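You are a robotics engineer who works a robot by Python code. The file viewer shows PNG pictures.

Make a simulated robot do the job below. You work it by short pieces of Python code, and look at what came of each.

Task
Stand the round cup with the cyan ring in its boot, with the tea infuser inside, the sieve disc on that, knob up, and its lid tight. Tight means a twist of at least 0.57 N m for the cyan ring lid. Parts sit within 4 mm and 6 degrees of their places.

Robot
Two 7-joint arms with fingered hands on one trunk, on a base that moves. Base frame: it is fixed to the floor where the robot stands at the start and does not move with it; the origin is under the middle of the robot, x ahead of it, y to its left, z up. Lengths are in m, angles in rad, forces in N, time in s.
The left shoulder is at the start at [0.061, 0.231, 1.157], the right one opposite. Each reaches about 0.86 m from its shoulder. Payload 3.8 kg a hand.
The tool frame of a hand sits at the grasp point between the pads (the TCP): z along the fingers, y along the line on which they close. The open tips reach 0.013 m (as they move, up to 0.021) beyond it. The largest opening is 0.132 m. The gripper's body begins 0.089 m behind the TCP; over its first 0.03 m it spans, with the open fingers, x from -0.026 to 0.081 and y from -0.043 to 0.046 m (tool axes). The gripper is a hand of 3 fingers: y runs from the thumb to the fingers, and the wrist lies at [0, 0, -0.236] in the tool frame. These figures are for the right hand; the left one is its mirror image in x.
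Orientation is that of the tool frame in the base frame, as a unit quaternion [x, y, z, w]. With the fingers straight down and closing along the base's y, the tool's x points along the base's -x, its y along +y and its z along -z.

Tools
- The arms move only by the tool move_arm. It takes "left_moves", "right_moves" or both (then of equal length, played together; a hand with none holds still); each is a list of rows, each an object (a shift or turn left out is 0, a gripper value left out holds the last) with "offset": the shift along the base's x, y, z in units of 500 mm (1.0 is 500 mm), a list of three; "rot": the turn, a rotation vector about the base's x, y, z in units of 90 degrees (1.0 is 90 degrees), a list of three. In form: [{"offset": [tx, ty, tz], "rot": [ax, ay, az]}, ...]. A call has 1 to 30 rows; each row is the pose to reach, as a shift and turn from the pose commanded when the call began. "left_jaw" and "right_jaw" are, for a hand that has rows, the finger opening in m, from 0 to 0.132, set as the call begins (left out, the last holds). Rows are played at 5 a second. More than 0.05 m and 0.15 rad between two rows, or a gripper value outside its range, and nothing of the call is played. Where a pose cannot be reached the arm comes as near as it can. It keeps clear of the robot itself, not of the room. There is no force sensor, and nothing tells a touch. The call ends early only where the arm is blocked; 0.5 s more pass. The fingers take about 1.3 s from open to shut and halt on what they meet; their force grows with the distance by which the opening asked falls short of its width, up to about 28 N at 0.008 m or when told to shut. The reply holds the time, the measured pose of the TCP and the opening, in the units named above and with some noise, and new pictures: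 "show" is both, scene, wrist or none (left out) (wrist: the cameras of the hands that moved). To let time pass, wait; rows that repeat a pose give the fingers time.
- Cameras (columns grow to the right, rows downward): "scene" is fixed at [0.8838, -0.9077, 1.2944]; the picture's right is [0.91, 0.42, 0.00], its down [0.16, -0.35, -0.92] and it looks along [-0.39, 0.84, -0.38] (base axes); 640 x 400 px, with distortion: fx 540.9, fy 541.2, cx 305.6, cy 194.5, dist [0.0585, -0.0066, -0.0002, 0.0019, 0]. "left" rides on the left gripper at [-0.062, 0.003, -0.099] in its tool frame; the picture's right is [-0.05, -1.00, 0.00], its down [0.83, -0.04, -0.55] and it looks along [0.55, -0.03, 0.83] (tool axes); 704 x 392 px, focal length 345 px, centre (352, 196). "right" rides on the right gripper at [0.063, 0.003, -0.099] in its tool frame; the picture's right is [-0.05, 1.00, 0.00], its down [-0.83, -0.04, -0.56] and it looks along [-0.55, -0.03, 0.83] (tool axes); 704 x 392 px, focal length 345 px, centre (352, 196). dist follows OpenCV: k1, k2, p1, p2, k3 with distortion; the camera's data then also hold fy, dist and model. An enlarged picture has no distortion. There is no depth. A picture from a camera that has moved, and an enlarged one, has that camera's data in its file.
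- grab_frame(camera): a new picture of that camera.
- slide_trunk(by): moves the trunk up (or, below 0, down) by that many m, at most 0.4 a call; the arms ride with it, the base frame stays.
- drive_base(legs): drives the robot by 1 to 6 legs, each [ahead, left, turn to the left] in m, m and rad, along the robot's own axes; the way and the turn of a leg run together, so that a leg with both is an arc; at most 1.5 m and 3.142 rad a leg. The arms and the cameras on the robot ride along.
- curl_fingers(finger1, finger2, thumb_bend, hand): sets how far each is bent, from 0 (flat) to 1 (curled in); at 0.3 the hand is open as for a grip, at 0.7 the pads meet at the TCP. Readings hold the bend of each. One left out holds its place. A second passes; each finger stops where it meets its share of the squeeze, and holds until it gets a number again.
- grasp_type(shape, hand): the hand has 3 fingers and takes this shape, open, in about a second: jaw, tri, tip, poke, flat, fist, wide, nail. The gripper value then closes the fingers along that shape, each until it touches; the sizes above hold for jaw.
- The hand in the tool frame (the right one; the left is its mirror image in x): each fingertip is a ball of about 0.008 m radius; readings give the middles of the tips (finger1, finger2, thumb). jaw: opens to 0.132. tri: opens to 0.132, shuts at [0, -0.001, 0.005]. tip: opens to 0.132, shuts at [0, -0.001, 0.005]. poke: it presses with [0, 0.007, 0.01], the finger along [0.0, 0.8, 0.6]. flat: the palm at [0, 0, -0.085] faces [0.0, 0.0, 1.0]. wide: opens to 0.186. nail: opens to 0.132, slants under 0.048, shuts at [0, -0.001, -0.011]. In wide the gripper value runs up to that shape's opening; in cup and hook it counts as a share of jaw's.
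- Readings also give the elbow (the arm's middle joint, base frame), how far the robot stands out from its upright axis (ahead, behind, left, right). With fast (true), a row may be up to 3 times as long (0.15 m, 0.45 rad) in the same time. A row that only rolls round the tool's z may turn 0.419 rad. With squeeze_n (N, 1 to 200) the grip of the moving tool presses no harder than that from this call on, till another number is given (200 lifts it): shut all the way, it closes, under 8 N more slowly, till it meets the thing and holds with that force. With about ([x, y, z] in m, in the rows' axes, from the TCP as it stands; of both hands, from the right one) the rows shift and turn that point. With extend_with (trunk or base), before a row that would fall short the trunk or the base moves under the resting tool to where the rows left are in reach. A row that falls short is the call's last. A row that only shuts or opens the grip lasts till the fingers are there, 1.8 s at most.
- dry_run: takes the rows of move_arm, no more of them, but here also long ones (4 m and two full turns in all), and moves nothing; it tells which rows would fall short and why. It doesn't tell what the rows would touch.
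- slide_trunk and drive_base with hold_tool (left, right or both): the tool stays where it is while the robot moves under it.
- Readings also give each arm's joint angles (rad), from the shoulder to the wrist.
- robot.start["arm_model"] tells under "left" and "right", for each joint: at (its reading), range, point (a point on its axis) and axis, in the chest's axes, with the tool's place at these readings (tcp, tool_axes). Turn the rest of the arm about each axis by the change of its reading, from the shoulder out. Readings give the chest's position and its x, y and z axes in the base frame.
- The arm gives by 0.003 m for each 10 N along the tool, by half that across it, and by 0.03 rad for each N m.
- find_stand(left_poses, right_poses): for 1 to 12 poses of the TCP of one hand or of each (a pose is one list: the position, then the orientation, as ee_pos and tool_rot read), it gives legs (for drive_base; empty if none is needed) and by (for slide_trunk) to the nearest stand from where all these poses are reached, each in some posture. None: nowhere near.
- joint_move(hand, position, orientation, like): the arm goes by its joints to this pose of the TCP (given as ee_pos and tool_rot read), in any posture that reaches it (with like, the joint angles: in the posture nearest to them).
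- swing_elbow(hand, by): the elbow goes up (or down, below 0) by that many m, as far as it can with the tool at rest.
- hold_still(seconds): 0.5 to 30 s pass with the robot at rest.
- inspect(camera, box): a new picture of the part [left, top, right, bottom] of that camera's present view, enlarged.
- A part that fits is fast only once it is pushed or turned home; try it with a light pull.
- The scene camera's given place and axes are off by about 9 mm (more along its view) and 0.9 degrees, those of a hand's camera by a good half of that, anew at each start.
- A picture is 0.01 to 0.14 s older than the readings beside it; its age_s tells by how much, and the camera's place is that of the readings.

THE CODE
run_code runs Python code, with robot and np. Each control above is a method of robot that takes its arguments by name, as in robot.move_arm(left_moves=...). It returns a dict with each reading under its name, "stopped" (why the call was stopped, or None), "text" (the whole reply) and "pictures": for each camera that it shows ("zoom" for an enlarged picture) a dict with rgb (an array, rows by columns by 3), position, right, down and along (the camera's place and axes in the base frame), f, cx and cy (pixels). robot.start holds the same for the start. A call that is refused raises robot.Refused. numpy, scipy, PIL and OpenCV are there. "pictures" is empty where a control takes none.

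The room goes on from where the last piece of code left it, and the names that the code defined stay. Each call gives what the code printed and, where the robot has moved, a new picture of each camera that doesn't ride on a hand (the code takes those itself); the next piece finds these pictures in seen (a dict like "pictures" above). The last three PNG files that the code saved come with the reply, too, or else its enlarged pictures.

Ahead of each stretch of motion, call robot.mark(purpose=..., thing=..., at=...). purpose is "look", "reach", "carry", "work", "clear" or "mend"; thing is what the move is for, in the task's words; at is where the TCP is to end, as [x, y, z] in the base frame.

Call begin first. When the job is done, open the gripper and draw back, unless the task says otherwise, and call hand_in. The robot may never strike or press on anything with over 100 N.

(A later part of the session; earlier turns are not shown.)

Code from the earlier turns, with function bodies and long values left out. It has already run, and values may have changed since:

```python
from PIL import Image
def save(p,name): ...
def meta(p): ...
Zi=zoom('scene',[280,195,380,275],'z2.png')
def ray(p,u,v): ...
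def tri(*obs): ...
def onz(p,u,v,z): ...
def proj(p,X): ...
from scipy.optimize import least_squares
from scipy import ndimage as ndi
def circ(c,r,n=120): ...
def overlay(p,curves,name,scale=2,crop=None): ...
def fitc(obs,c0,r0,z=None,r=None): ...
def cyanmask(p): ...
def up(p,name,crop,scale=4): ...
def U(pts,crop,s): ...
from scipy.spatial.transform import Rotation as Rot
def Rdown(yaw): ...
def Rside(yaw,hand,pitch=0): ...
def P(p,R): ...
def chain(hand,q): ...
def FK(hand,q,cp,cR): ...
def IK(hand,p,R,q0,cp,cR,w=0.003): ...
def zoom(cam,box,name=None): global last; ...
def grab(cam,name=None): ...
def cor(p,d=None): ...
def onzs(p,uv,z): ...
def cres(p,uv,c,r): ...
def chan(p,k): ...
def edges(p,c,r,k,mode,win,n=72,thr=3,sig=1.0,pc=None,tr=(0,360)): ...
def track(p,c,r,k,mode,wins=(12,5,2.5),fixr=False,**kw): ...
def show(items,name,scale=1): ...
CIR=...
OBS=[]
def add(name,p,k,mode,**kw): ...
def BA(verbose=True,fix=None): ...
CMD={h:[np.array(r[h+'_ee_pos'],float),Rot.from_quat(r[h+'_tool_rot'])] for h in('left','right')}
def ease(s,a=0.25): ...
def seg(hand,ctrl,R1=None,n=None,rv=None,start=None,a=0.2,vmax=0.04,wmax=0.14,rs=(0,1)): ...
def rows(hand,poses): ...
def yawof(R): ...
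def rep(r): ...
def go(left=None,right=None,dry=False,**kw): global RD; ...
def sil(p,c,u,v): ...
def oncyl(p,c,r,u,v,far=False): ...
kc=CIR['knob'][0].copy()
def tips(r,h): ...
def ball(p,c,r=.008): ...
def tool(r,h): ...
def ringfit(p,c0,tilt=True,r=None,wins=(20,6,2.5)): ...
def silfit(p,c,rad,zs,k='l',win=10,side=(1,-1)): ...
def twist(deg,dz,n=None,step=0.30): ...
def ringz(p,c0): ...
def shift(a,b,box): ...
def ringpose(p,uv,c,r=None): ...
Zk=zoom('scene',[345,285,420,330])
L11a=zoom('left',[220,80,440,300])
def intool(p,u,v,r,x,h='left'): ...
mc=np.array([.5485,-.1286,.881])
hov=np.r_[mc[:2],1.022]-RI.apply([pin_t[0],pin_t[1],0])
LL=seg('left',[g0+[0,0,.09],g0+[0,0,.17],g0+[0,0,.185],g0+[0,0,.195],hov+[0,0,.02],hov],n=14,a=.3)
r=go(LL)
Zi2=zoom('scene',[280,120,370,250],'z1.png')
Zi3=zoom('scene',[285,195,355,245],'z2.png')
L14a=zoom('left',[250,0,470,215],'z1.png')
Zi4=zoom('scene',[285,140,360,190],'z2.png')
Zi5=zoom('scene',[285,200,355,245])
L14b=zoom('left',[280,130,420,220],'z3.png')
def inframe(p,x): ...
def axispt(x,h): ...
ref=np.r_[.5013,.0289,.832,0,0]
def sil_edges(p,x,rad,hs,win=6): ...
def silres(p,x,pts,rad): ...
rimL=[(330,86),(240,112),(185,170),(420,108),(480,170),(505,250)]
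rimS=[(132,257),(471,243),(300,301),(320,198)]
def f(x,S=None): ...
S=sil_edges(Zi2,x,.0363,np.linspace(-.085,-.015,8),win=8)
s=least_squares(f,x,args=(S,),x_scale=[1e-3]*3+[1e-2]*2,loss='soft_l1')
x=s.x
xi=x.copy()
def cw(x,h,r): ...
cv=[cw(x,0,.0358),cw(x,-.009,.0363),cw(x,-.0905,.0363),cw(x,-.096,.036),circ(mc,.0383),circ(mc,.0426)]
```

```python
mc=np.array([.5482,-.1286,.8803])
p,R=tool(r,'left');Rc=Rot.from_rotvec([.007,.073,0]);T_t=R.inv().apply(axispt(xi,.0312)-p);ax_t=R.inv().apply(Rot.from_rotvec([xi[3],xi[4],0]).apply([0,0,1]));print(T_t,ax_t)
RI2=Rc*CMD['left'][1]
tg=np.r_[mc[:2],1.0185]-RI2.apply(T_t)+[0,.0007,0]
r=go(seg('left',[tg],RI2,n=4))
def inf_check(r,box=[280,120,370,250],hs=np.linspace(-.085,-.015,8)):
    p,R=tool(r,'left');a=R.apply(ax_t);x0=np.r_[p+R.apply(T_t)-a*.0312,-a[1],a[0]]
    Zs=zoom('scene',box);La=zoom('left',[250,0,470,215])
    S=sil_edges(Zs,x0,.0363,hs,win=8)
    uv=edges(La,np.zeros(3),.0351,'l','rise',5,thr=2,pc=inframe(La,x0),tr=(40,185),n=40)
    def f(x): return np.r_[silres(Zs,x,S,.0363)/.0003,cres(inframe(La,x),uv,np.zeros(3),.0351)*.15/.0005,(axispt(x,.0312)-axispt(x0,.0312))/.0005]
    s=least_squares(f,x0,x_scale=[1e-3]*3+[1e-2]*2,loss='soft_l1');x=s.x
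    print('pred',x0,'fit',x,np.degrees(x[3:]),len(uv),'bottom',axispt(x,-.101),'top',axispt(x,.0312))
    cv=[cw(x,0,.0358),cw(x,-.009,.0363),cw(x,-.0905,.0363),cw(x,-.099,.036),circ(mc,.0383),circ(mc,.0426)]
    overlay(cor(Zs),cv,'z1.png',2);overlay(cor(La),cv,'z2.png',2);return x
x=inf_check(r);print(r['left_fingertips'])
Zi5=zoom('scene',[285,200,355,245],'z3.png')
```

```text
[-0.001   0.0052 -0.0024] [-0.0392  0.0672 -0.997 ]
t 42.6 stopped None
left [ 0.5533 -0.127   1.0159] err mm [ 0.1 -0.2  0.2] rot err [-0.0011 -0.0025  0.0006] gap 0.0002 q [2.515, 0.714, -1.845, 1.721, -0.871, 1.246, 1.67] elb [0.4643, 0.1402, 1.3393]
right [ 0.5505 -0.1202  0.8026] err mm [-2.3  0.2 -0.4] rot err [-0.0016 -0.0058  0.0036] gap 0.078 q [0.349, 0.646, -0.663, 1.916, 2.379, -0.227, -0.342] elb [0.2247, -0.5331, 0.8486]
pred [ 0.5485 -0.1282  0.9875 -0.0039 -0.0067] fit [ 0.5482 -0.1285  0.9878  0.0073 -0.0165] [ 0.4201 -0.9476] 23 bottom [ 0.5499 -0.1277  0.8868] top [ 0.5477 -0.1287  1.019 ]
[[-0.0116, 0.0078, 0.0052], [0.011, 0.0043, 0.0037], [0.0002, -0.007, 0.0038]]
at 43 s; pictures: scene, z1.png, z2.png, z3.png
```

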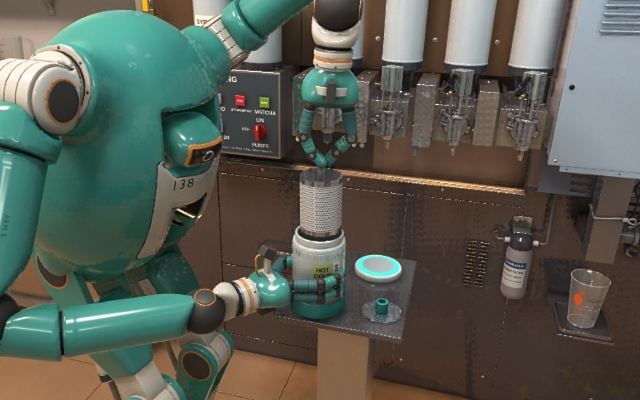

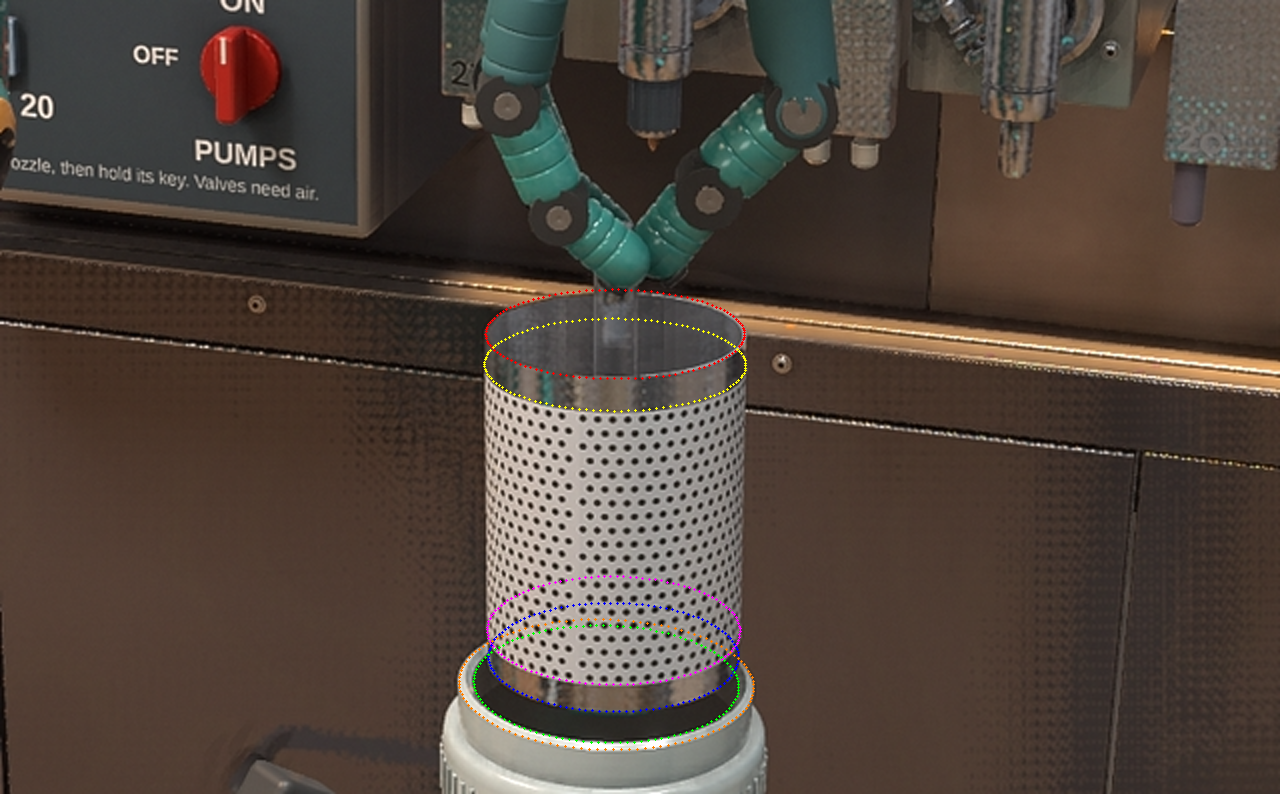

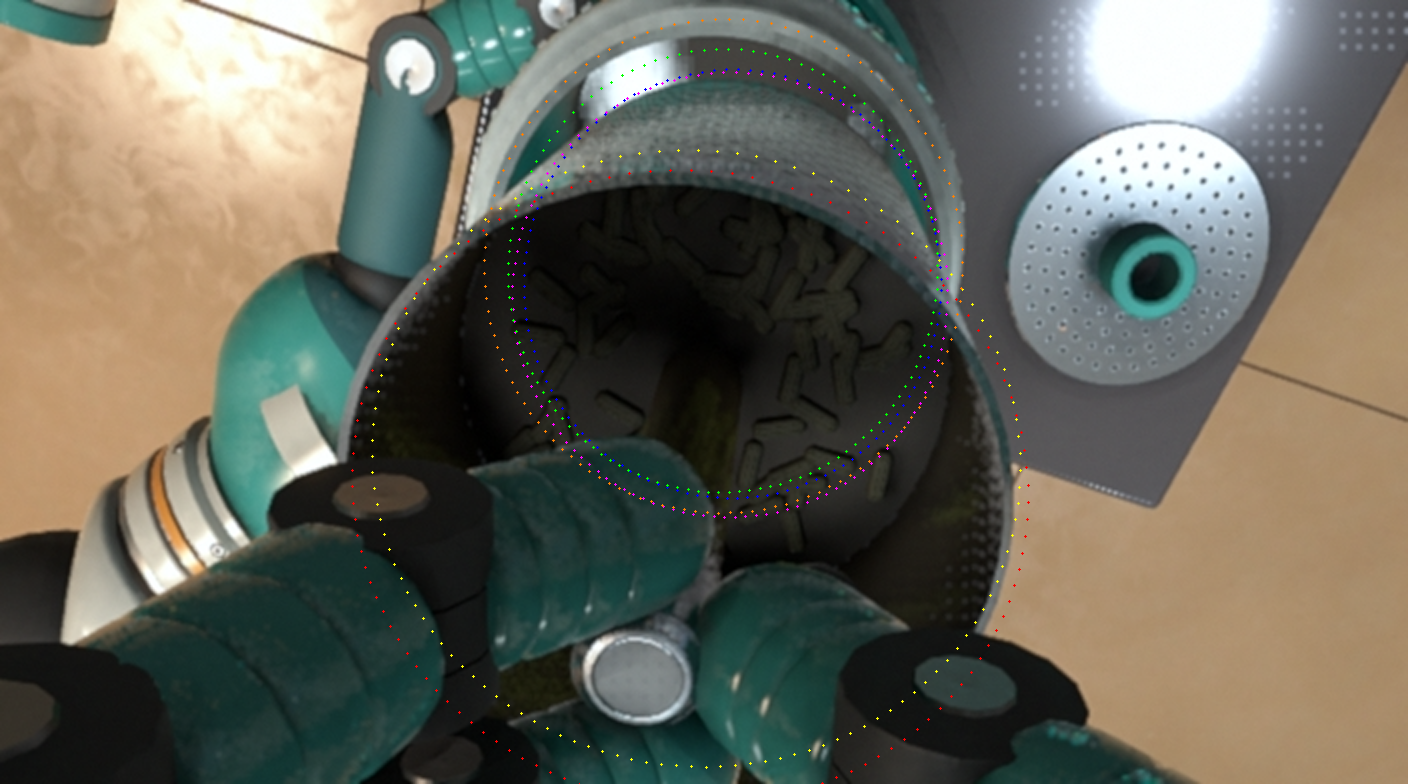

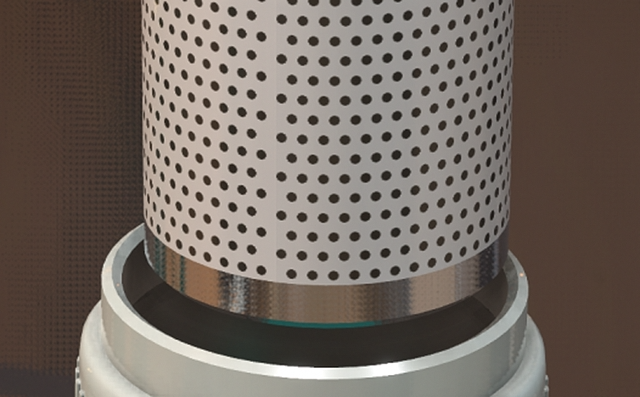

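```python
La=zoom('left',[290,0,440,90]);Zi5=zoom('scene',[285,205,355,250])
uvA,c1,r1=track(La,mc-[0,0,.001],.0383,'l','rise',thr=4,wins=(16,6,3),tr=(60,165),n=40);print('mouth L',c1,r1,len(uvA))
uvB=edges(Zi5,mc,.0426,'l','fall',5,thr=4,tr=(150,400),n=50);uvC=edges(Zi5,mc,.0383,'l','rise',6,thr=4,tr=(200,380),n=40)
show([(La,[uvA]),(Zi5,[uvB,uvC])],'z1.png')
overlay(cor(La),[circ(mc-[0,0,.001],.0383),circ(np.array([.5499,-.1277,.8885]),.036)],'z2.png',2)
Lk=zoom('left',[420,10,530,110]);print('knob',track(Lk,kc,.011,'cy','fall',thr=3,wins=(12,4,2),n=36)[1:])
```

```text
mouth L [ 0.5458 -0.1283  0.8793] 0.03880734304571274 27
knob (array([ 0.6598, -0.1014,  0.7549]), np.float64(0.010939014660743134))
at 43 s; pictures: z1.png, z2.png
```

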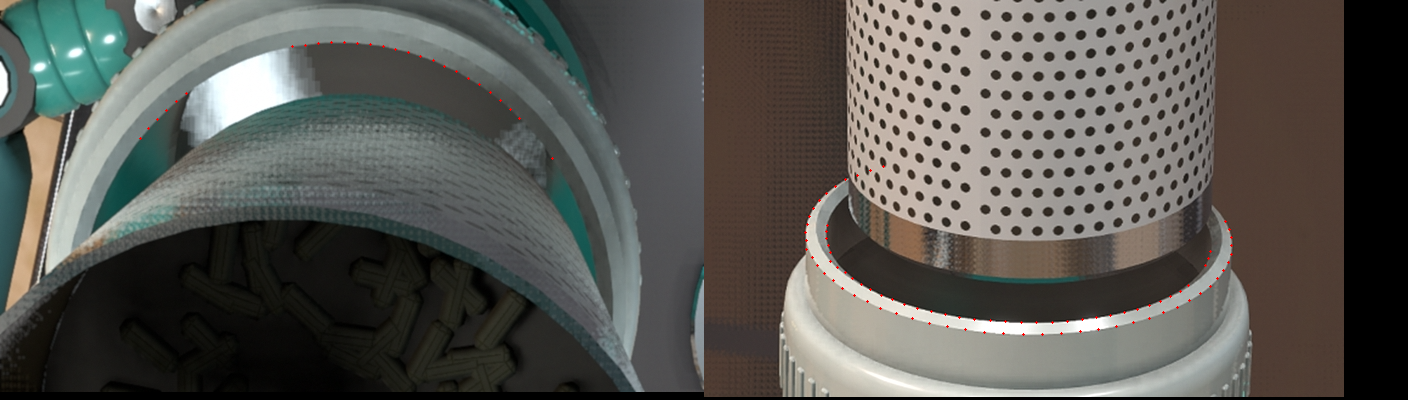

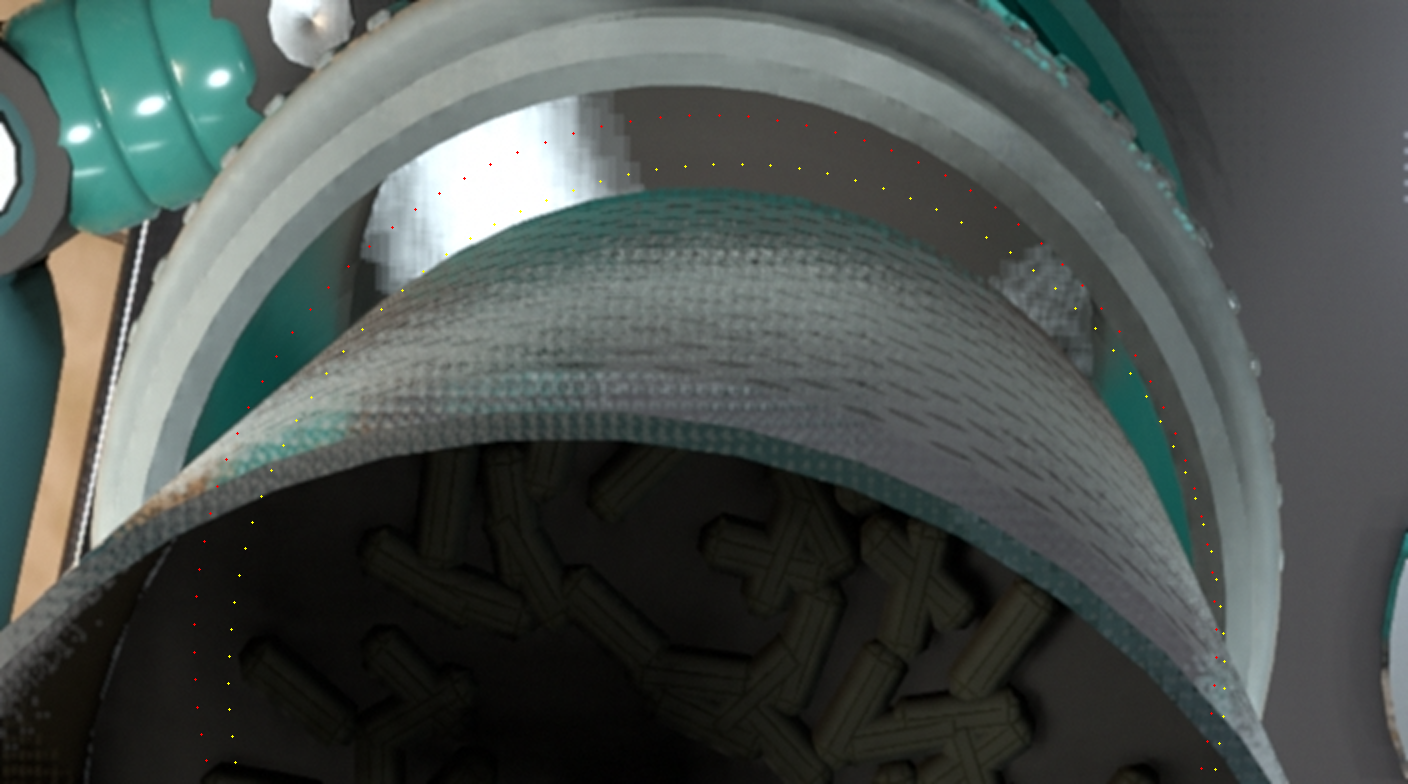

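```python
RI3=Rot.from_rotvec([.0114,.0245,0])*RI2
top=np.r_[mc[:2]+[.0002,.0005],0]
def at_top(z): return (np.r_[top[:2],z]-RI3.apply(T_t),RI3)
LL=[at_top(z) for z in(1.018,1.016,1.012,1.005,.995)]
r=go(LL)
Zi5=zoom('scene',[280,150,365,250],'z1.png');La=zoom('left',[250,0,470,215],'z2.png');print(r['left_fingertips'])
silfit(Zi5,mc,.0363,[.89,.91,.93,.95],win=6)
```

```text
t 44.0 stopped None
left [ 0.5528 -0.128   0.9926] err mm [-0.5 -1.   0.5] rot err [-0.0037  0.0008  0.0004] gap 0.0002 q [2.473, 0.688, -1.859, 1.714, -0.885, 1.225, 1.669] elb [0.4775, 0.1334, 1.3251]
right [ 0.5505 -0.1202  0.8026] err mm [-2.3  0.2 -0.4] rot err [-0.001  -0.0039 -0.0022] gap 0.078 q [0.349, 0.646, -0.663, 1.916, 2.379, -0.227, -0.342] elb [0.2247, -0.5331, 0.8486]
[[-0.0116, 0.0078, 0.0052], [0.011, 0.0043, 0.0037], [0.0002, -0.007, 0.0038]]
z 0.89 right/left r [0.0337, 0.038] shift right mm -2.15 along [0.9195 0.3931]
z 0.91 right/left r [0.0358, 0.0364] shift right mm -0.3 along [0.9195 0.3931]
z 0.93 right/left r [0.0359, 0.0365] shift right mm -0.3 along [0.9195 0.3931]
z 0.95 right/left r [0.0345, 0.0364] shift right mm -0.95 along [0.9195 0.3931]
at 44 s; pictures: scene, z1.png, z2.png
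```

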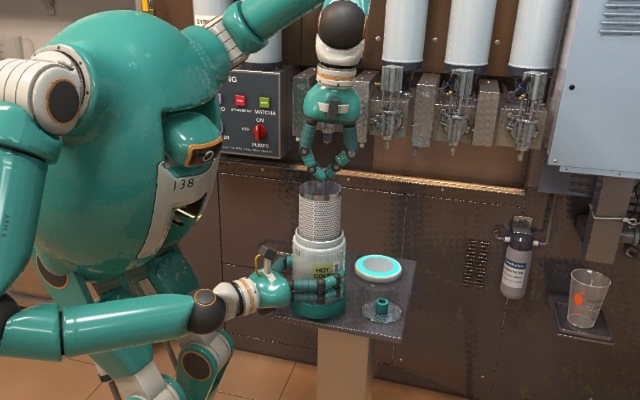

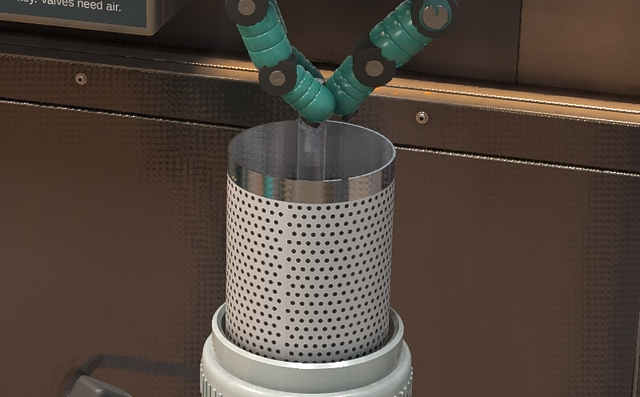

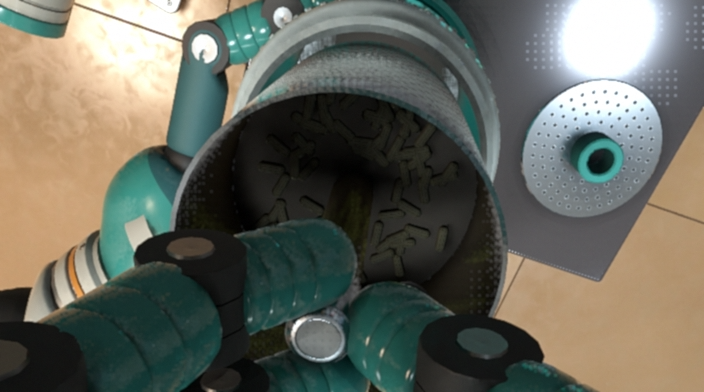

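```python
top[:2]+=[.0003,.0003]
LL=[at_top(z) for z in(.985,.968,.947,.926,.906,.891,.881,.875,.872)]
r=go(LL)
Zi6=zoom('scene',[285,195,360,250],'z1.png');Lb=zoom('left',[200,0,520,300],'z2.png');print(r['left_fingertips'])
L14c=zoom('left',[280,130,420,220],'z3.png')
p,R=tool(r,'left');print(p+R.apply(T_t))
```

```text
t 46.2 stopped None
left [ 0.5525 -0.1284  0.8711] err mm [-1.1 -1.7  2. ] rot err [-0.0058 -0.0025  0.0022] gap 0.0 q [2.328, 0.578, -1.991, 1.747, -1.04, 0.983, 1.737] elb [0.5057, 0.1102, 1.2685]
right [ 0.5502 -0.1203  0.8024] err mm [-2.6  0.1 -0.6] rot err [-0.0021 -0.0077  0.0041] gap 0.078 q [0.356, 0.654, -0.663, 1.929, 2.377, -0.218, -0.34] elb [0.226, -0.5376, 0.8484]
[[-0.0118, 0.0058, 0.0047], [0.012, 0.0035, 0.0026], [0.0, -0.0046, 0.0016]]
[ 0.5476 -0.1295  0.874 ]
at 46 s; pictures: scene, z1.png, z2.png, z3.png
```

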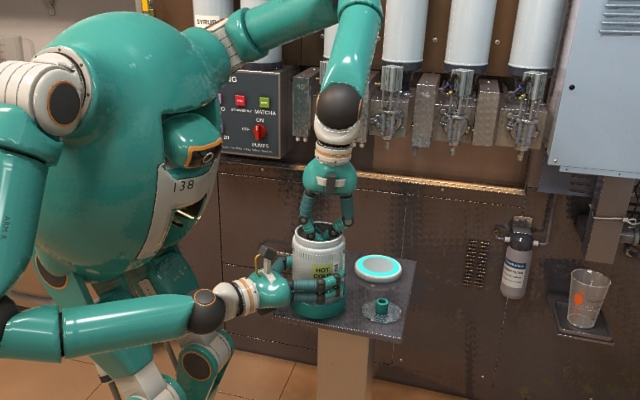

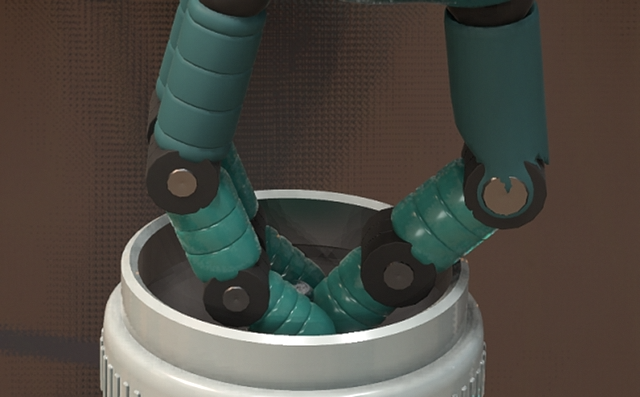

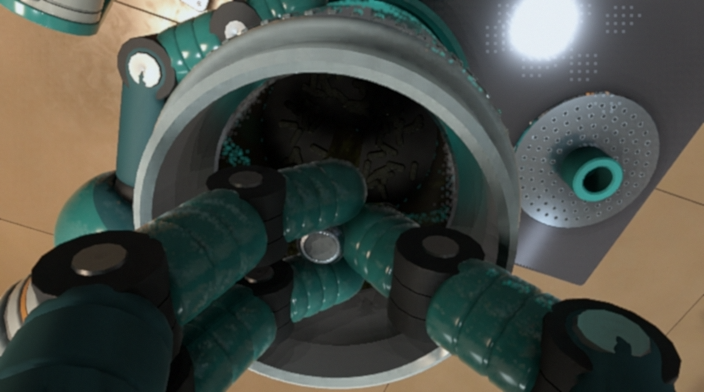

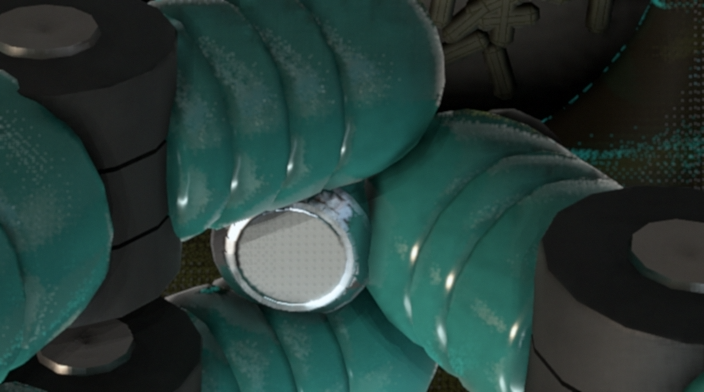

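```python
def pinfit(p,c0,r0=.004):
    pc=cor(p);uv,c,rr=track(p,c0,r0,'l','ridge',sig=2.0,thr=3,wins=(30,8,4),n=36);return uv,c,rr
# flat top of the pin: size tells the distance
for nm,pic,pts in(('before',L14b,[(262,243),(372,246),(318,199),(318,290)]),('now',L14c,[(238,255),(346,258),(291,209),(293,303)])):
    pc=cor(pic);s=least_squares(lambda x:cres(pc,pts,x,.00387)*pc['f'],np.r_[.545,-.129,pc['position'][2]-.093],x_scale=1e-3);print(nm,s.x,s.fun.round(1))
Zi7=zoom('scene',[300,220,345,248],'z1.png')
Lb2=zoom('left',[260,30,460,200])
im=Lb2['rgb'].astype(float);Image.fromarray((255*(im/255)**.5).astype(np.uint8)).save('z2.png')
q=dict(Lb2);q['rgb']=(255*(im/255)**.5).astype(np.uint8)
overlay(cor(q),[circ(np.r_[mc[:2],.8415],.0355),circ(mc-[0,0,.001],.0385)],'z3.png',2)
```

```text
before [ 0.5436 -0.1294  1.0253] [-0.5 -0.5  0.6  0.6]
now [ 0.5455 -0.1304  0.8742] [-0.1 -0.1  0.2  0.2]
at 46 s; pictures: z1.png, z2.png, z3.png
```

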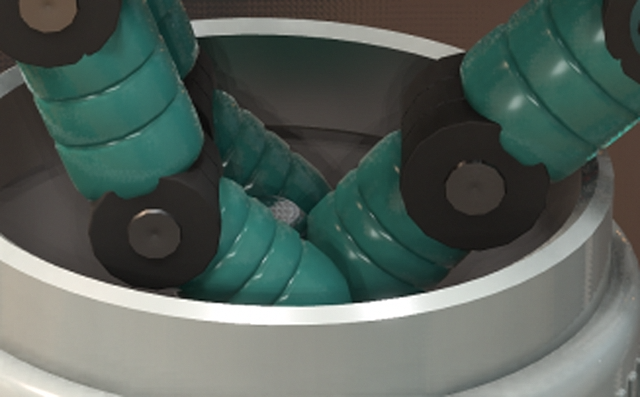

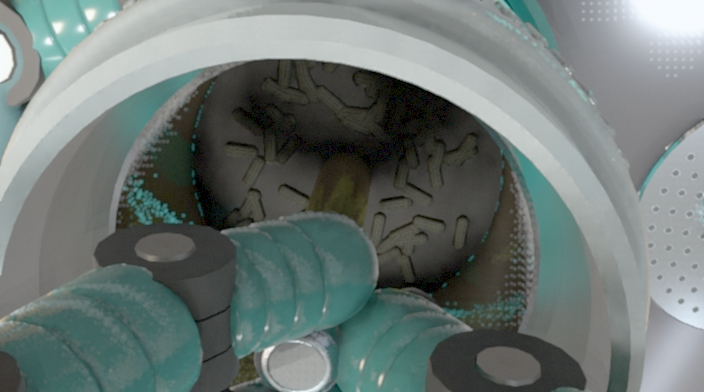

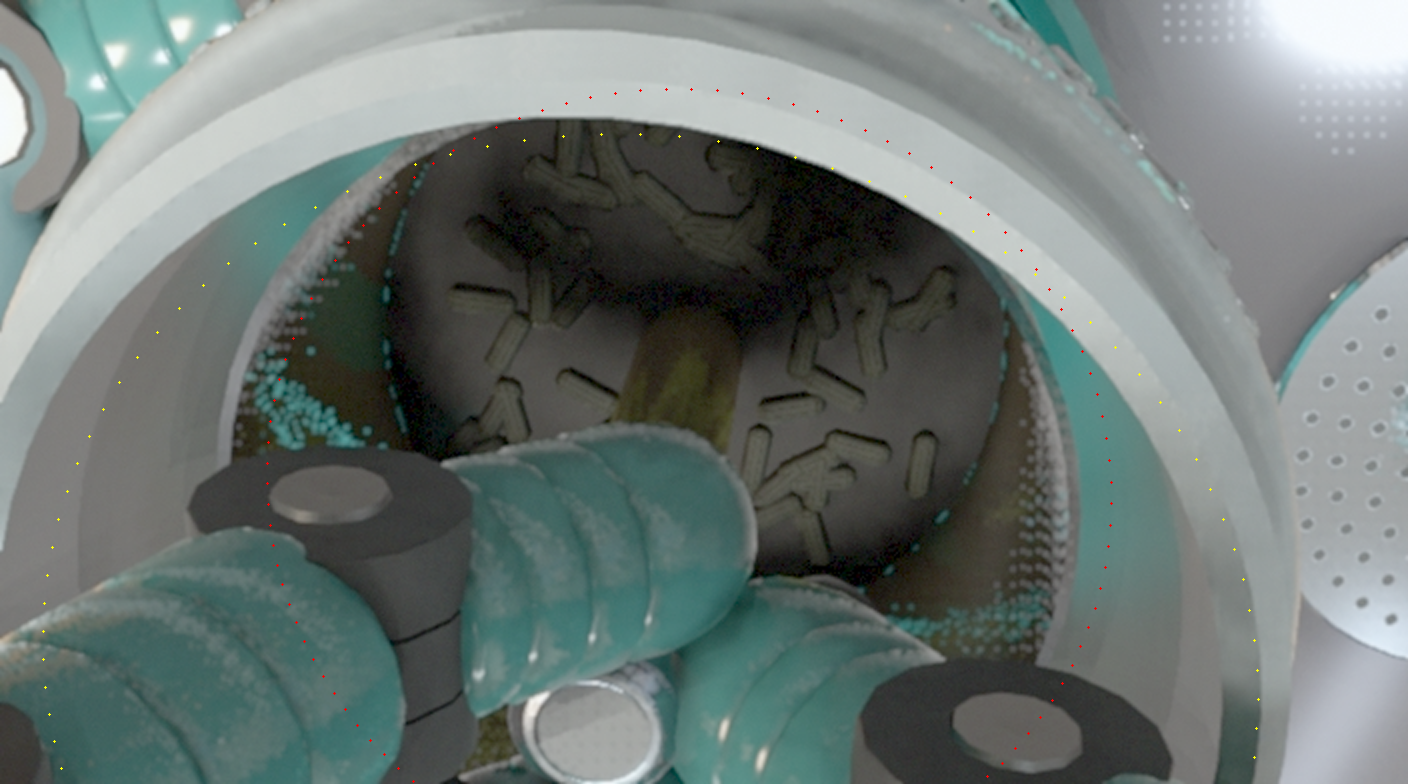

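```python
def addobs(name,p,k,mode,**kw):
    uv,c,rr=track(p,*CIR[name],k,mode,**kw);OBS.append((name,p,uv));print(name,p['cam'],len(uv),c,round(rr,4));return p,[uv]
it=[]
for p,w in((L14a,8),(Lk,14),(L11a,5),(Lb,7),(Zk,5)): it.append(addobs('knob',p,'cy','fall',thr=3,wins=(w,4,2),n=36))
show(it,'z1.png')
BA(False)
kc=CIR['knob'][0].copy()
Lb3=zoom('left',[200,0,520,300]);Zm=zoom('scene',[285,205,360,255])
print('mouth L',track(Lb3,mc-[0,0,.0012],.0385,'l','rise',thr=3,wins=(6,3,2))[1:])
print('mouth S',track(Zm,mc,.0426,'l','fall',thr=4,wins=(6,3,2))[1:])
pc=cor(Lb2);H=lambda pts:[(u/2,v/2) for u,v in pts]
def cfit(pc,pts,z,r0):
    s=least_squares(lambda x:cres(pc,pts,np.r_[x[:2],z],x[2])*pc['f'],[.547,-.129,r0],x_scale=1e-3);return s.x,s.fun.round(1)
print('floor',cfit(pc,H([(388,300),(405,215),(402,420),(1003,310),(1000,400),(968,480),(940,520),(885,572)]),.7455,.035))
print('rim',cfit(pc,H([(218,430),(245,315),(310,215),(390,150),(1020,290),(1062,390),(1080,500),(1065,620)]),.8423,.036))
```

```text
knob left 36 [ 0.6626 -0.1017  0.7549] 0.0109
knob left 36 [ 0.6598 -0.1014  0.7549] 0.0109
knob left 36 [ 0.6621 -0.1024  0.7549] 0.011
knob left 36 [ 0.6613 -0.1022  0.7549] 0.0109
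knob scene 36 [ 0.6638 -0.1033  0.7549] 0.0111
scene [-0.0045 -0.0048 -0.0145  0.0039 -0.0012 -0.013 ] [0.0028 0.0021 0.0017 0.0019 0.0027 0.0013]
left [-0.0019  0.0003  0.0065 -0.0061 -0.0074  0.0012] [0.0004 0.0005 0.0006 0.0015 0.0014 0.0016]
right [ 0.0002  0.0005 -0.0004 -0.0036  0.0083 -0.0054] [0.0005 0.0004 0.0007 0.001  0.0012 0.0013]
ring [0.6178 0.0198 0.8823 0.0426] [0.0002 0.0002 0.0005 0.0001]
boot [ 0.5517 -0.1188  0.7615  0.0523] [0.0003 0.0003 0.0005 0.0001]
inf [0.5003 0.0288 0.8332 0.035 ] [0.0004 0.0003 0.0008 0.0001]
knob [ 0.6626 -0.1031  0.7556  0.011 ] [0.0003 0.0003 0.0004 0.    ]
pin [0.5008 0.029  0.8643] [0.0003 0.0003 0.0006]
s1 [ 0.5443 -0.0337  0.7331] [0.0006 0.0009 0.0014]
s2 [ 0.6194 -0.0241  0.7336] [0.0005 0.0006 0.0008]
cost 79.9
mouth L (array([ 0.549 , -0.1289,  0.8791]), np.float64(0.03889803083414151))
mouth S (array([ 0.5461, -0.127 ,  0.8803]), np.float64(0.04291024100672447))
floor (array([ 0.5492, -0.1433,  0.0436]), array([ 0.4, -0.2, -0.3,  0.9, -1.1, -0.5,  0.1,  0.7]))
rim (array([ 0.5459, -0.1307,  0.0367]), array([ 1. , -0.9, -0.7,  0.7, -0.8,  0.9,  0.6, -0.9]))
at 46 s; pictures: z1.png
```

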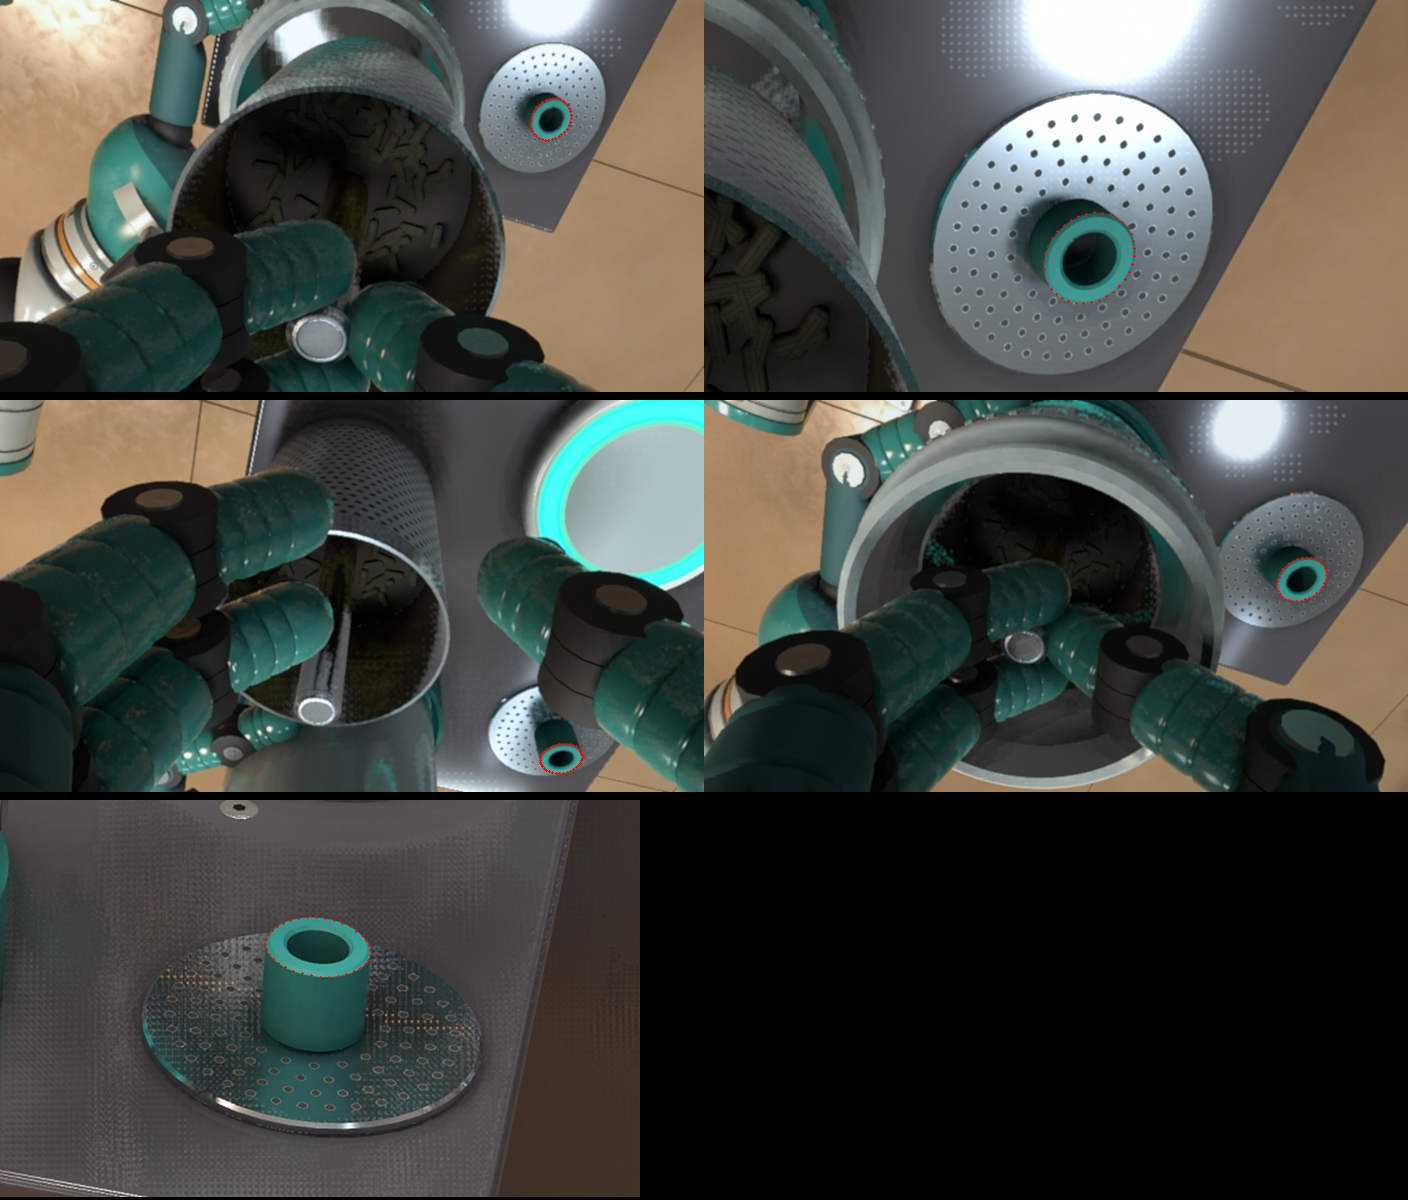

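```python
def cfit3(pc,pts,z,r0):
    s=least_squares(lambda x:cres(pc,pts,x,r0)*pc['f'],[.547,-.129,z],x_scale=1e-3);return s.x
A=cfit3(pc,H([(388,300),(405,215),(402,420),(1003,310),(1000,400),(968,480),(940,520),(885,572)]),.79,.035)
B=cfit3(pc,H([(218,430),(245,315),(310,215),(390,150),(1020,290),(1062,390),(1080,500),(1065,620)]),.8423,.0363)
pc2=cor(L14c);C=cfit3(pc2,[(238,255),(346,258),(291,209),(293,303)],.874,.00387)
uv,_,_=track(Lb3,np.array([.549,-.1289,.8791]),.0389,'l','rise',thr=3,wins=(4,3,2));M=cfit3(cor(Lb3),uv,.88,.0385)
print('tea',A,'rim',B,'pin',C,'mouth',M,len(uv))
print(track(Zm,np.array([.547,-.1294,.8815]),.0426,'l','fall',thr=4,wins=(6,3,2))[1:])
show([(Lb3,[uv])],'z1.png')
print(RD['text'])
```

```text
tea [ 0.5463 -0.1302  0.7893] rim [ 0.5458 -0.1302  0.8437] pin [ 0.546  -0.1304  0.8753] mouth [ 0.5489 -0.1285  0.8802] 15
(array([ 0.5471, -0.1292,  0.8815]), np.float64(0.042791258035457656))
t: 46.2
left_ee_pos: [0.5525, -0.1284, 0.8711]
left_tool_rot: [0.833, -0.55, -0.043, 0.021]
left_finger_gap: 0.0
left_shape: jaw
left_bend: [0.71, 0.72, 0.72]
left_fingertips: [[-0.0118, 0.0058, 0.0047], [0.012, 0.0035, 0.0026], [0.0, -0.0046, 0.0016]]
left_joint angles: [2.328, 0.578, -1.991, 1.747, -1.04, 0.983, 1.737]
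left_elbow: [0.5057, 0.1102, 1.2685]
right_ee_pos: [0.5502, -0.1203, 0.8024]
right_tool_rot: [0.61, 0.357, 0.614, -0.353]
right_finger_gap: 0.078
right_shape: jaw
right_bend: [0.46, 0.46, 0.47]
right_fingertips: [[0.0121, 0.047, 0.0041], [-0.0124, 0.0467, 0.0049], [-0.0002, -0.0492, 0.0044]]
right_joint angles: [0.356, 0.654, -0.663, 1.929, 2.377, -0.218, -0.34]
right_elbow: [0.226, -0.5376, 0.8484]
left joints allow a turn about the tool's z of: [4.887, -1.92]
trunk travel left (down, up): [-0.427, 0.055]
robot x, y, heading: [0.1352, -0.1169, -0.001]
stands out: [0.484, 0.28, 0.306, 0.493]
chest position: [0.1623, -0.1196, 1.1271]
chest axes: [[0.939, -0.0009, -0.3439], [0.0009, 1.0, 0.0], [0.3439, -0.0003, 0.939]]
at 46 s; pictures: z1.png
```

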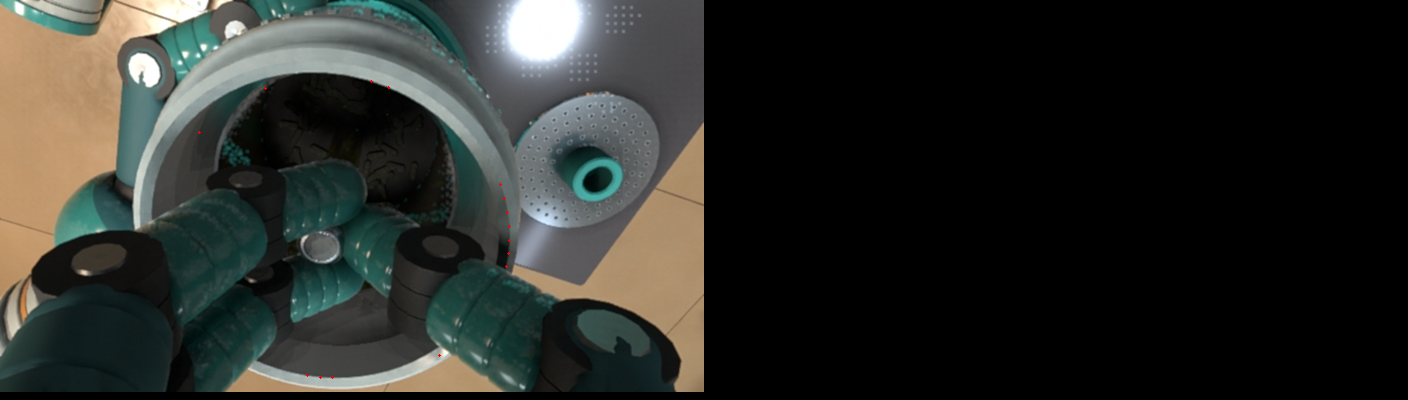

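```python
p0,R0_=CMD['left'];RI4=Rot.from_rotvec([.014,-.026,0])*R0_
LL=seg('left',[p0+[-.003,-.001,0],p0+[-.003,-.001,-.004]],RI4,n=3)
r=go(LL);print(r['left_fingertips'],r['left_bend'])
Zi6=zoom('scene',[285,195,360,250],'z1.png');L14d=zoom('left',[280,130,420,220],'z3.png')
Lb2=zoom('left',[260,30,460,200]);im=Lb2['rgb'].astype(float);Image.fromarray((255*(im/255)**.5).astype(np.uint8)).save('z2.png')
```

```text
t 47.2 stopped None
left [ 0.5518 -0.1282  0.869 ] err mm [ 1.2 -0.5  3.9] rot err [-0.0044 -0.0037 -0.0022] gap 0.0 q [2.346, 0.559, -2.005, 1.765, -1.068, 0.965, 1.777] elb [0.5042, 0.1036, 1.2718]
right [ 0.5519 -0.1207  0.8049] err mm [-0.9 -0.3  1.9] rot err [-0.0008 -0.007   0.0028] gap 0.078 q [0.354, 0.654, -0.663, 1.929, 2.377, -0.218, -0.34] elb [0.226, -0.5376, 0.8484]
[[-0.0122, 0.0026, 0.0035], [0.0119, 0.0028, 0.0039], [0.0, -0.0046, 0.0016]] [0.72, 0.72, 0.72]
at 47 s; pictures: scene, z1.png, z3.png, z2.png
```

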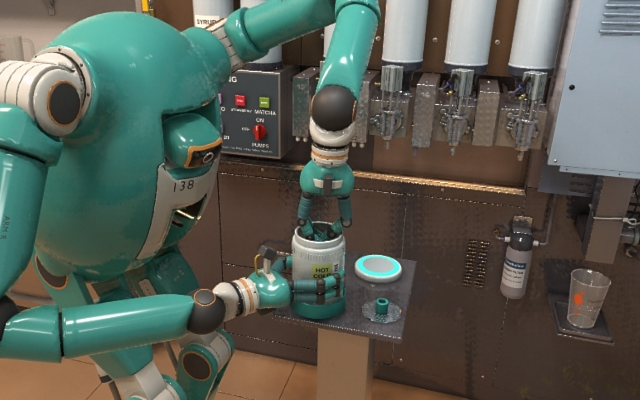

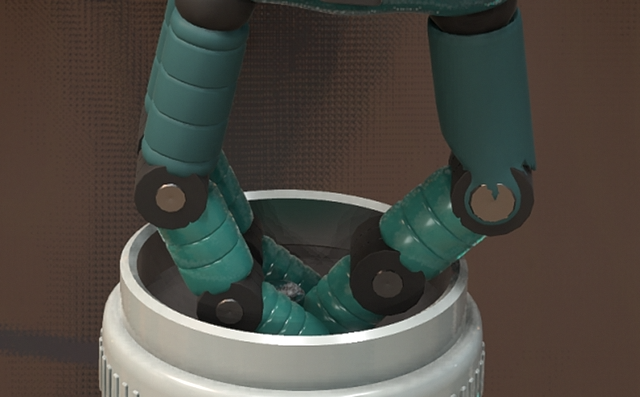

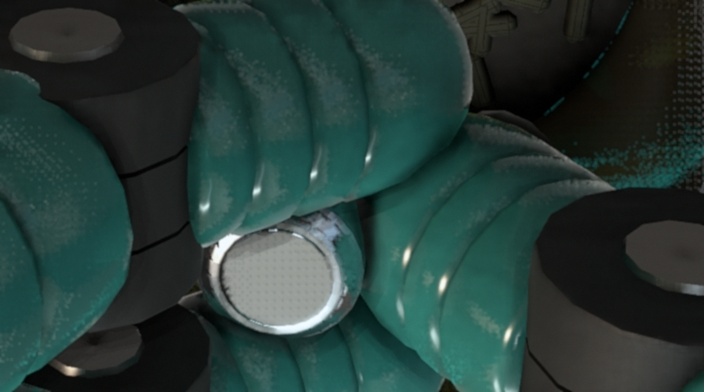

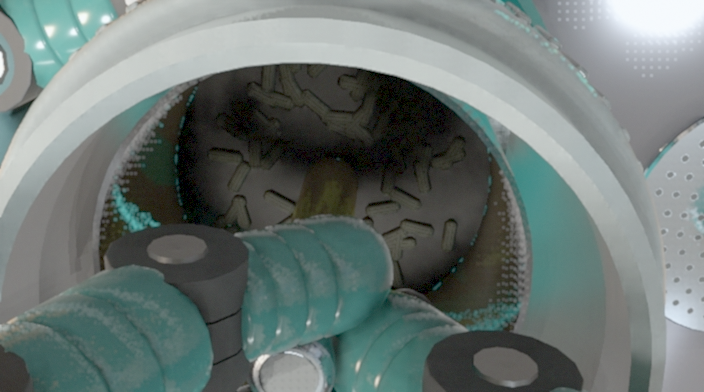

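```python
pc=cor(Lb2);pc2=cor(L14d)
C=cfit3(pc2,[(220,277),(332,280),(276,229),(277,323)],.874,.00387)
A=cfit3(pc,[(177,160),(183,122),(181,205),(489,190),(485,218),(467,255),(436,287),(485,150)],.79,.035)
B=cfit3(pc,[(94,235),(108,165),(140,115),(180,86),(470,112),(505,160),(528,220),(531,280),(518,325)],.8423,.0363)
M=cfit3(pc,[(300,62),(200,78),(100,135),(40,205),(400,78),(500,130),(560,185),(605,260),(622,340)],.88,.0385)
p,R=tool(r,'left');print('tea',A,'rim',B,'pin',C,'mouth',M,'pin in tool',R.inv().apply(C-p))
print(RD['chest position'],RD['chest axes'])
```

```text
tea [ 0.5453 -0.1327  0.7899] rim [ 0.5445 -0.1323  0.8432] pin [ 0.5442 -0.1322  0.8759] mouth [ 0.5466 -0.1303  0.8786] pin in tool [ 0.0003  0.0089 -0.0065]
[0.1622, -0.1196, 1.1271] [[0.939, -0.0009, -0.3439], [0.0009, 1.0, 0.0], [0.3439, -0.0003, 0.939]]
at 47 s; pictures: none, as the robot has not moved
```

```python
Lb3=zoom('left',[200,0,520,310]);q=dict(Lb3);q['rgb']=(255*(Lb3['rgb']/255.)**.6).astype(np.uint8)
m0=np.array([.5473,-.129,.8815])+[.0017,-.0004,.0025]
overlay(cor(q),[circ(m0-[0,0,.001],.0385),circ(m0-[0,0,.001],.0426),circ(B,.0363)],'z1.png',3,crop=(110,0,560,392))
g=grab('left');print(g['rd']['left_ee_pos'] if 'left_ee_pos' in g['rd'] else g['rd'].keys(),g['position'],Lb3['position'])
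```

```text
dict_keys(['stopped', 'taken']) [ 0.5312 -0.0754  0.9711] [ 0.5312 -0.0754  0.9711]
at 47 s; pictures: z1.png
```

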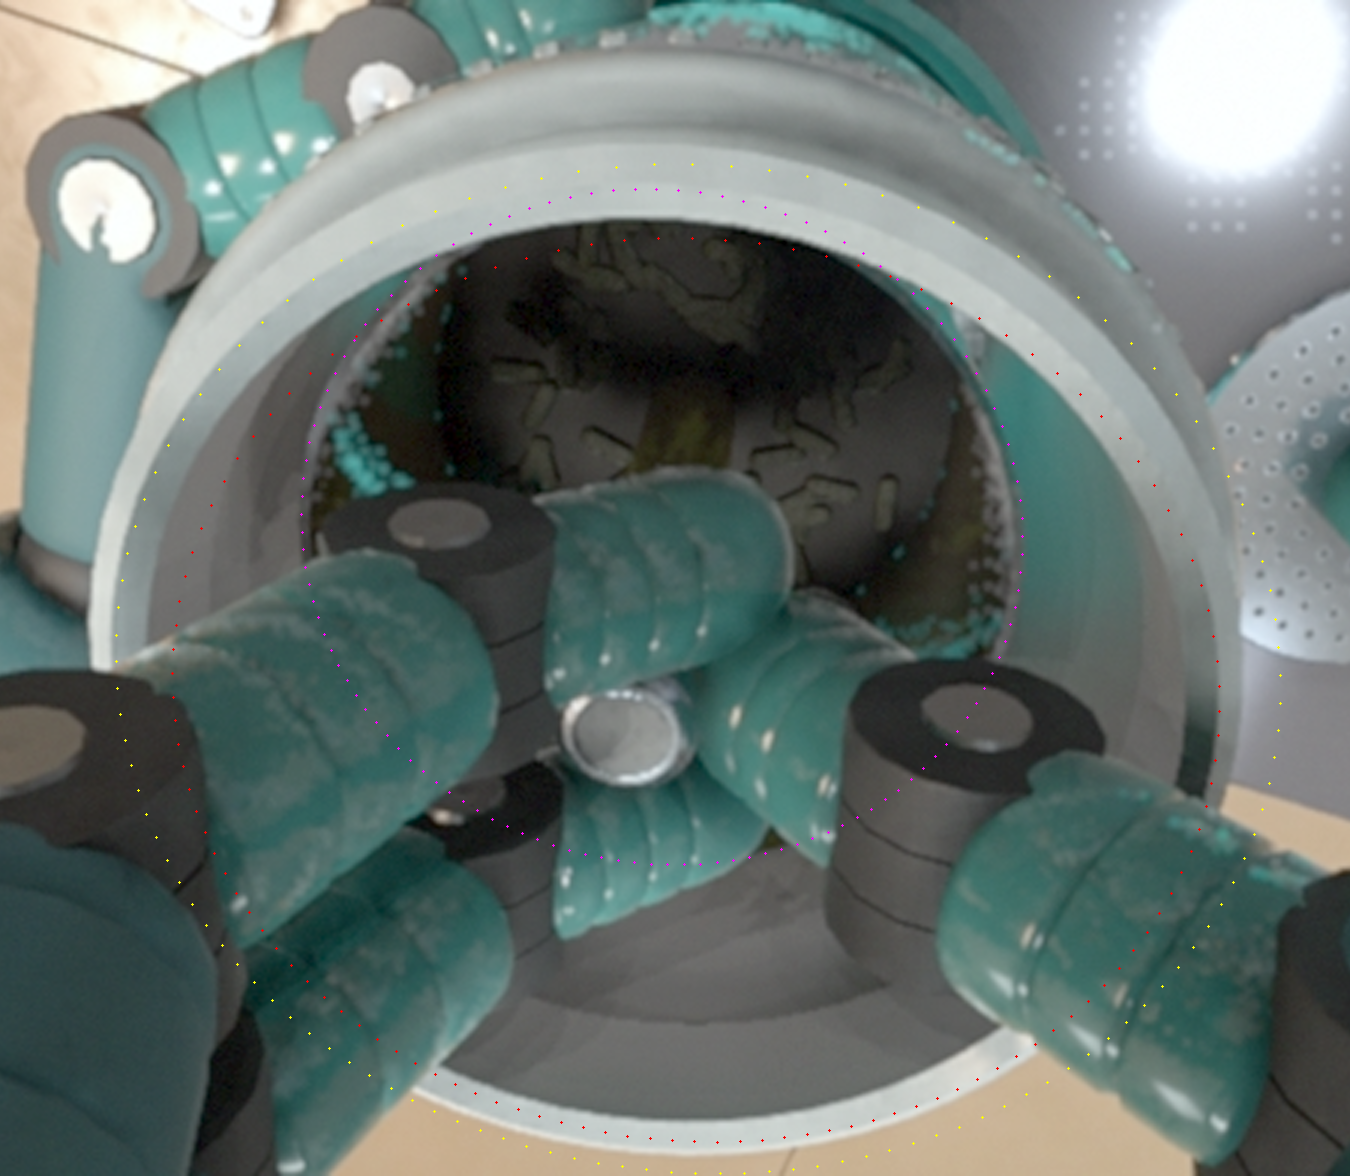

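```python
pts=U([(145,620),(660,218),(1186,700),(690,1121),(446,1066),(995,1030),(265,355),(1040,372),(1150,520),(172,490)],(110,0),3)
s=least_squares(lambda x:cres(cor(Lb3),pts,x,.0384)*Lb3['f'],[.547,-.129,.88],x_scale=1e-3);print(s.x,s.fun.round(1))
print('rim-mouth',(B-s.x)*1e3,'tea-mouth',(A-s.x)*1e3,'pin-mouth',(C-s.x)*1e3)
Zm=zoom('scene',[285,205,360,255]);print(track(Zm,np.array([.547,-.1294,.8815]),.0426,'l','fall',thr=4,wins=(6,3,2))[1:])
```

```text
[ 0.5463 -0.1292  0.8821] [ 0.4  1.6 -0.9  0.1  1.5 -0.1 -1.   0.8 -0.8 -1.1]
rim-mouth [ -1.78    -3.0503 -38.8271] tea-mouth [ -0.9377  -3.4445 -92.1591] pin-mouth [-2.0769 -2.9489 -6.1551]
(array([ 0.5469, -0.1294,  0.8815]), np.float64(0.042792618735597025))
at 47 s; pictures: 160_zoom.png
```

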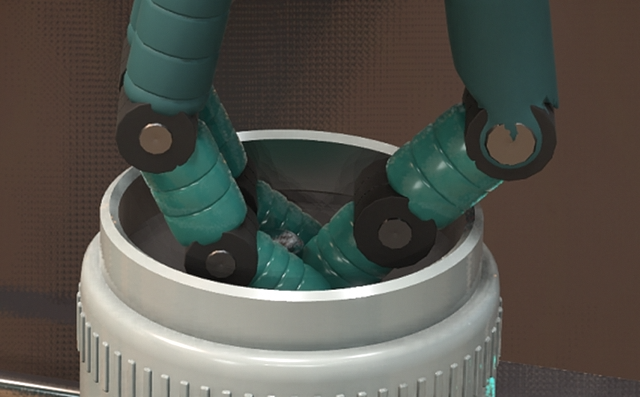

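```python
def az(a): return np.array([np.cos(np.radians(a)),np.sin(np.radians(a)),0])
p0,R0_=CMD['left'];sh=.0027*az(113)+.0018*az(23)
RI5=Rot.from_rotvec(-.004*az(113))*R0_
robot.mark(purpose='mend',thing='tea infuser',at=[float(a) for a in p0+sh+[0,0,.002]])
LL=[(p0+[0,0,.004],R0_),(p0+.4*sh+[0,0,.007],RI5),(p0+sh+[0,0,.007],RI5),(p0+sh+[0,0,.0045],RI5),(p0+sh+[0,0,.002],RI5)]
r=go(LL);print(r['left_fingertips'],r['left_bend'])
def gam(p,g=.6):
    q=dict(p);q['rgb']=(255*(p['rgb']/255.)**g).astype(np.uint8);return q
Lb3=zoom('left',[200,0,520,310]);overlay(gam(Lb3),[],'z1.png',3,crop=(110,0,560,392))
Lb2=zoom('left',[260,30,460,200]);save(gam(Lb2,.5),'z2.png')
```

```text
t 48.3 stopped None
left [ 0.552  -0.1239  0.8697] err mm [0.8 0.6 2.6] rot err [-0.0049  0.0017 -0.005 ] gap 0.0 q [2.347, 0.567, -2.007, 1.772, -1.07, 0.967, 1.773] elb [0.5064, 0.1074, 1.2755]
right [ 0.5521 -0.1204  0.8022] err mm [-0.7  0.  -0.8] rot err [-0.0016 -0.0058 -0.0003] gap 0.078 q [0.358, 0.656, -0.665, 1.929, 2.377, -0.216, -0.337] elb [0.2248, -0.5369, 0.8514]
[[-0.0125, 0.0037, 0.0028], [0.0119, 0.0028, 0.0039], [0.0, -0.0046, 0.0016]] [0.72, 0.72, 0.73]
at 48 s; pictures: scene, z1.png, z2.png
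```

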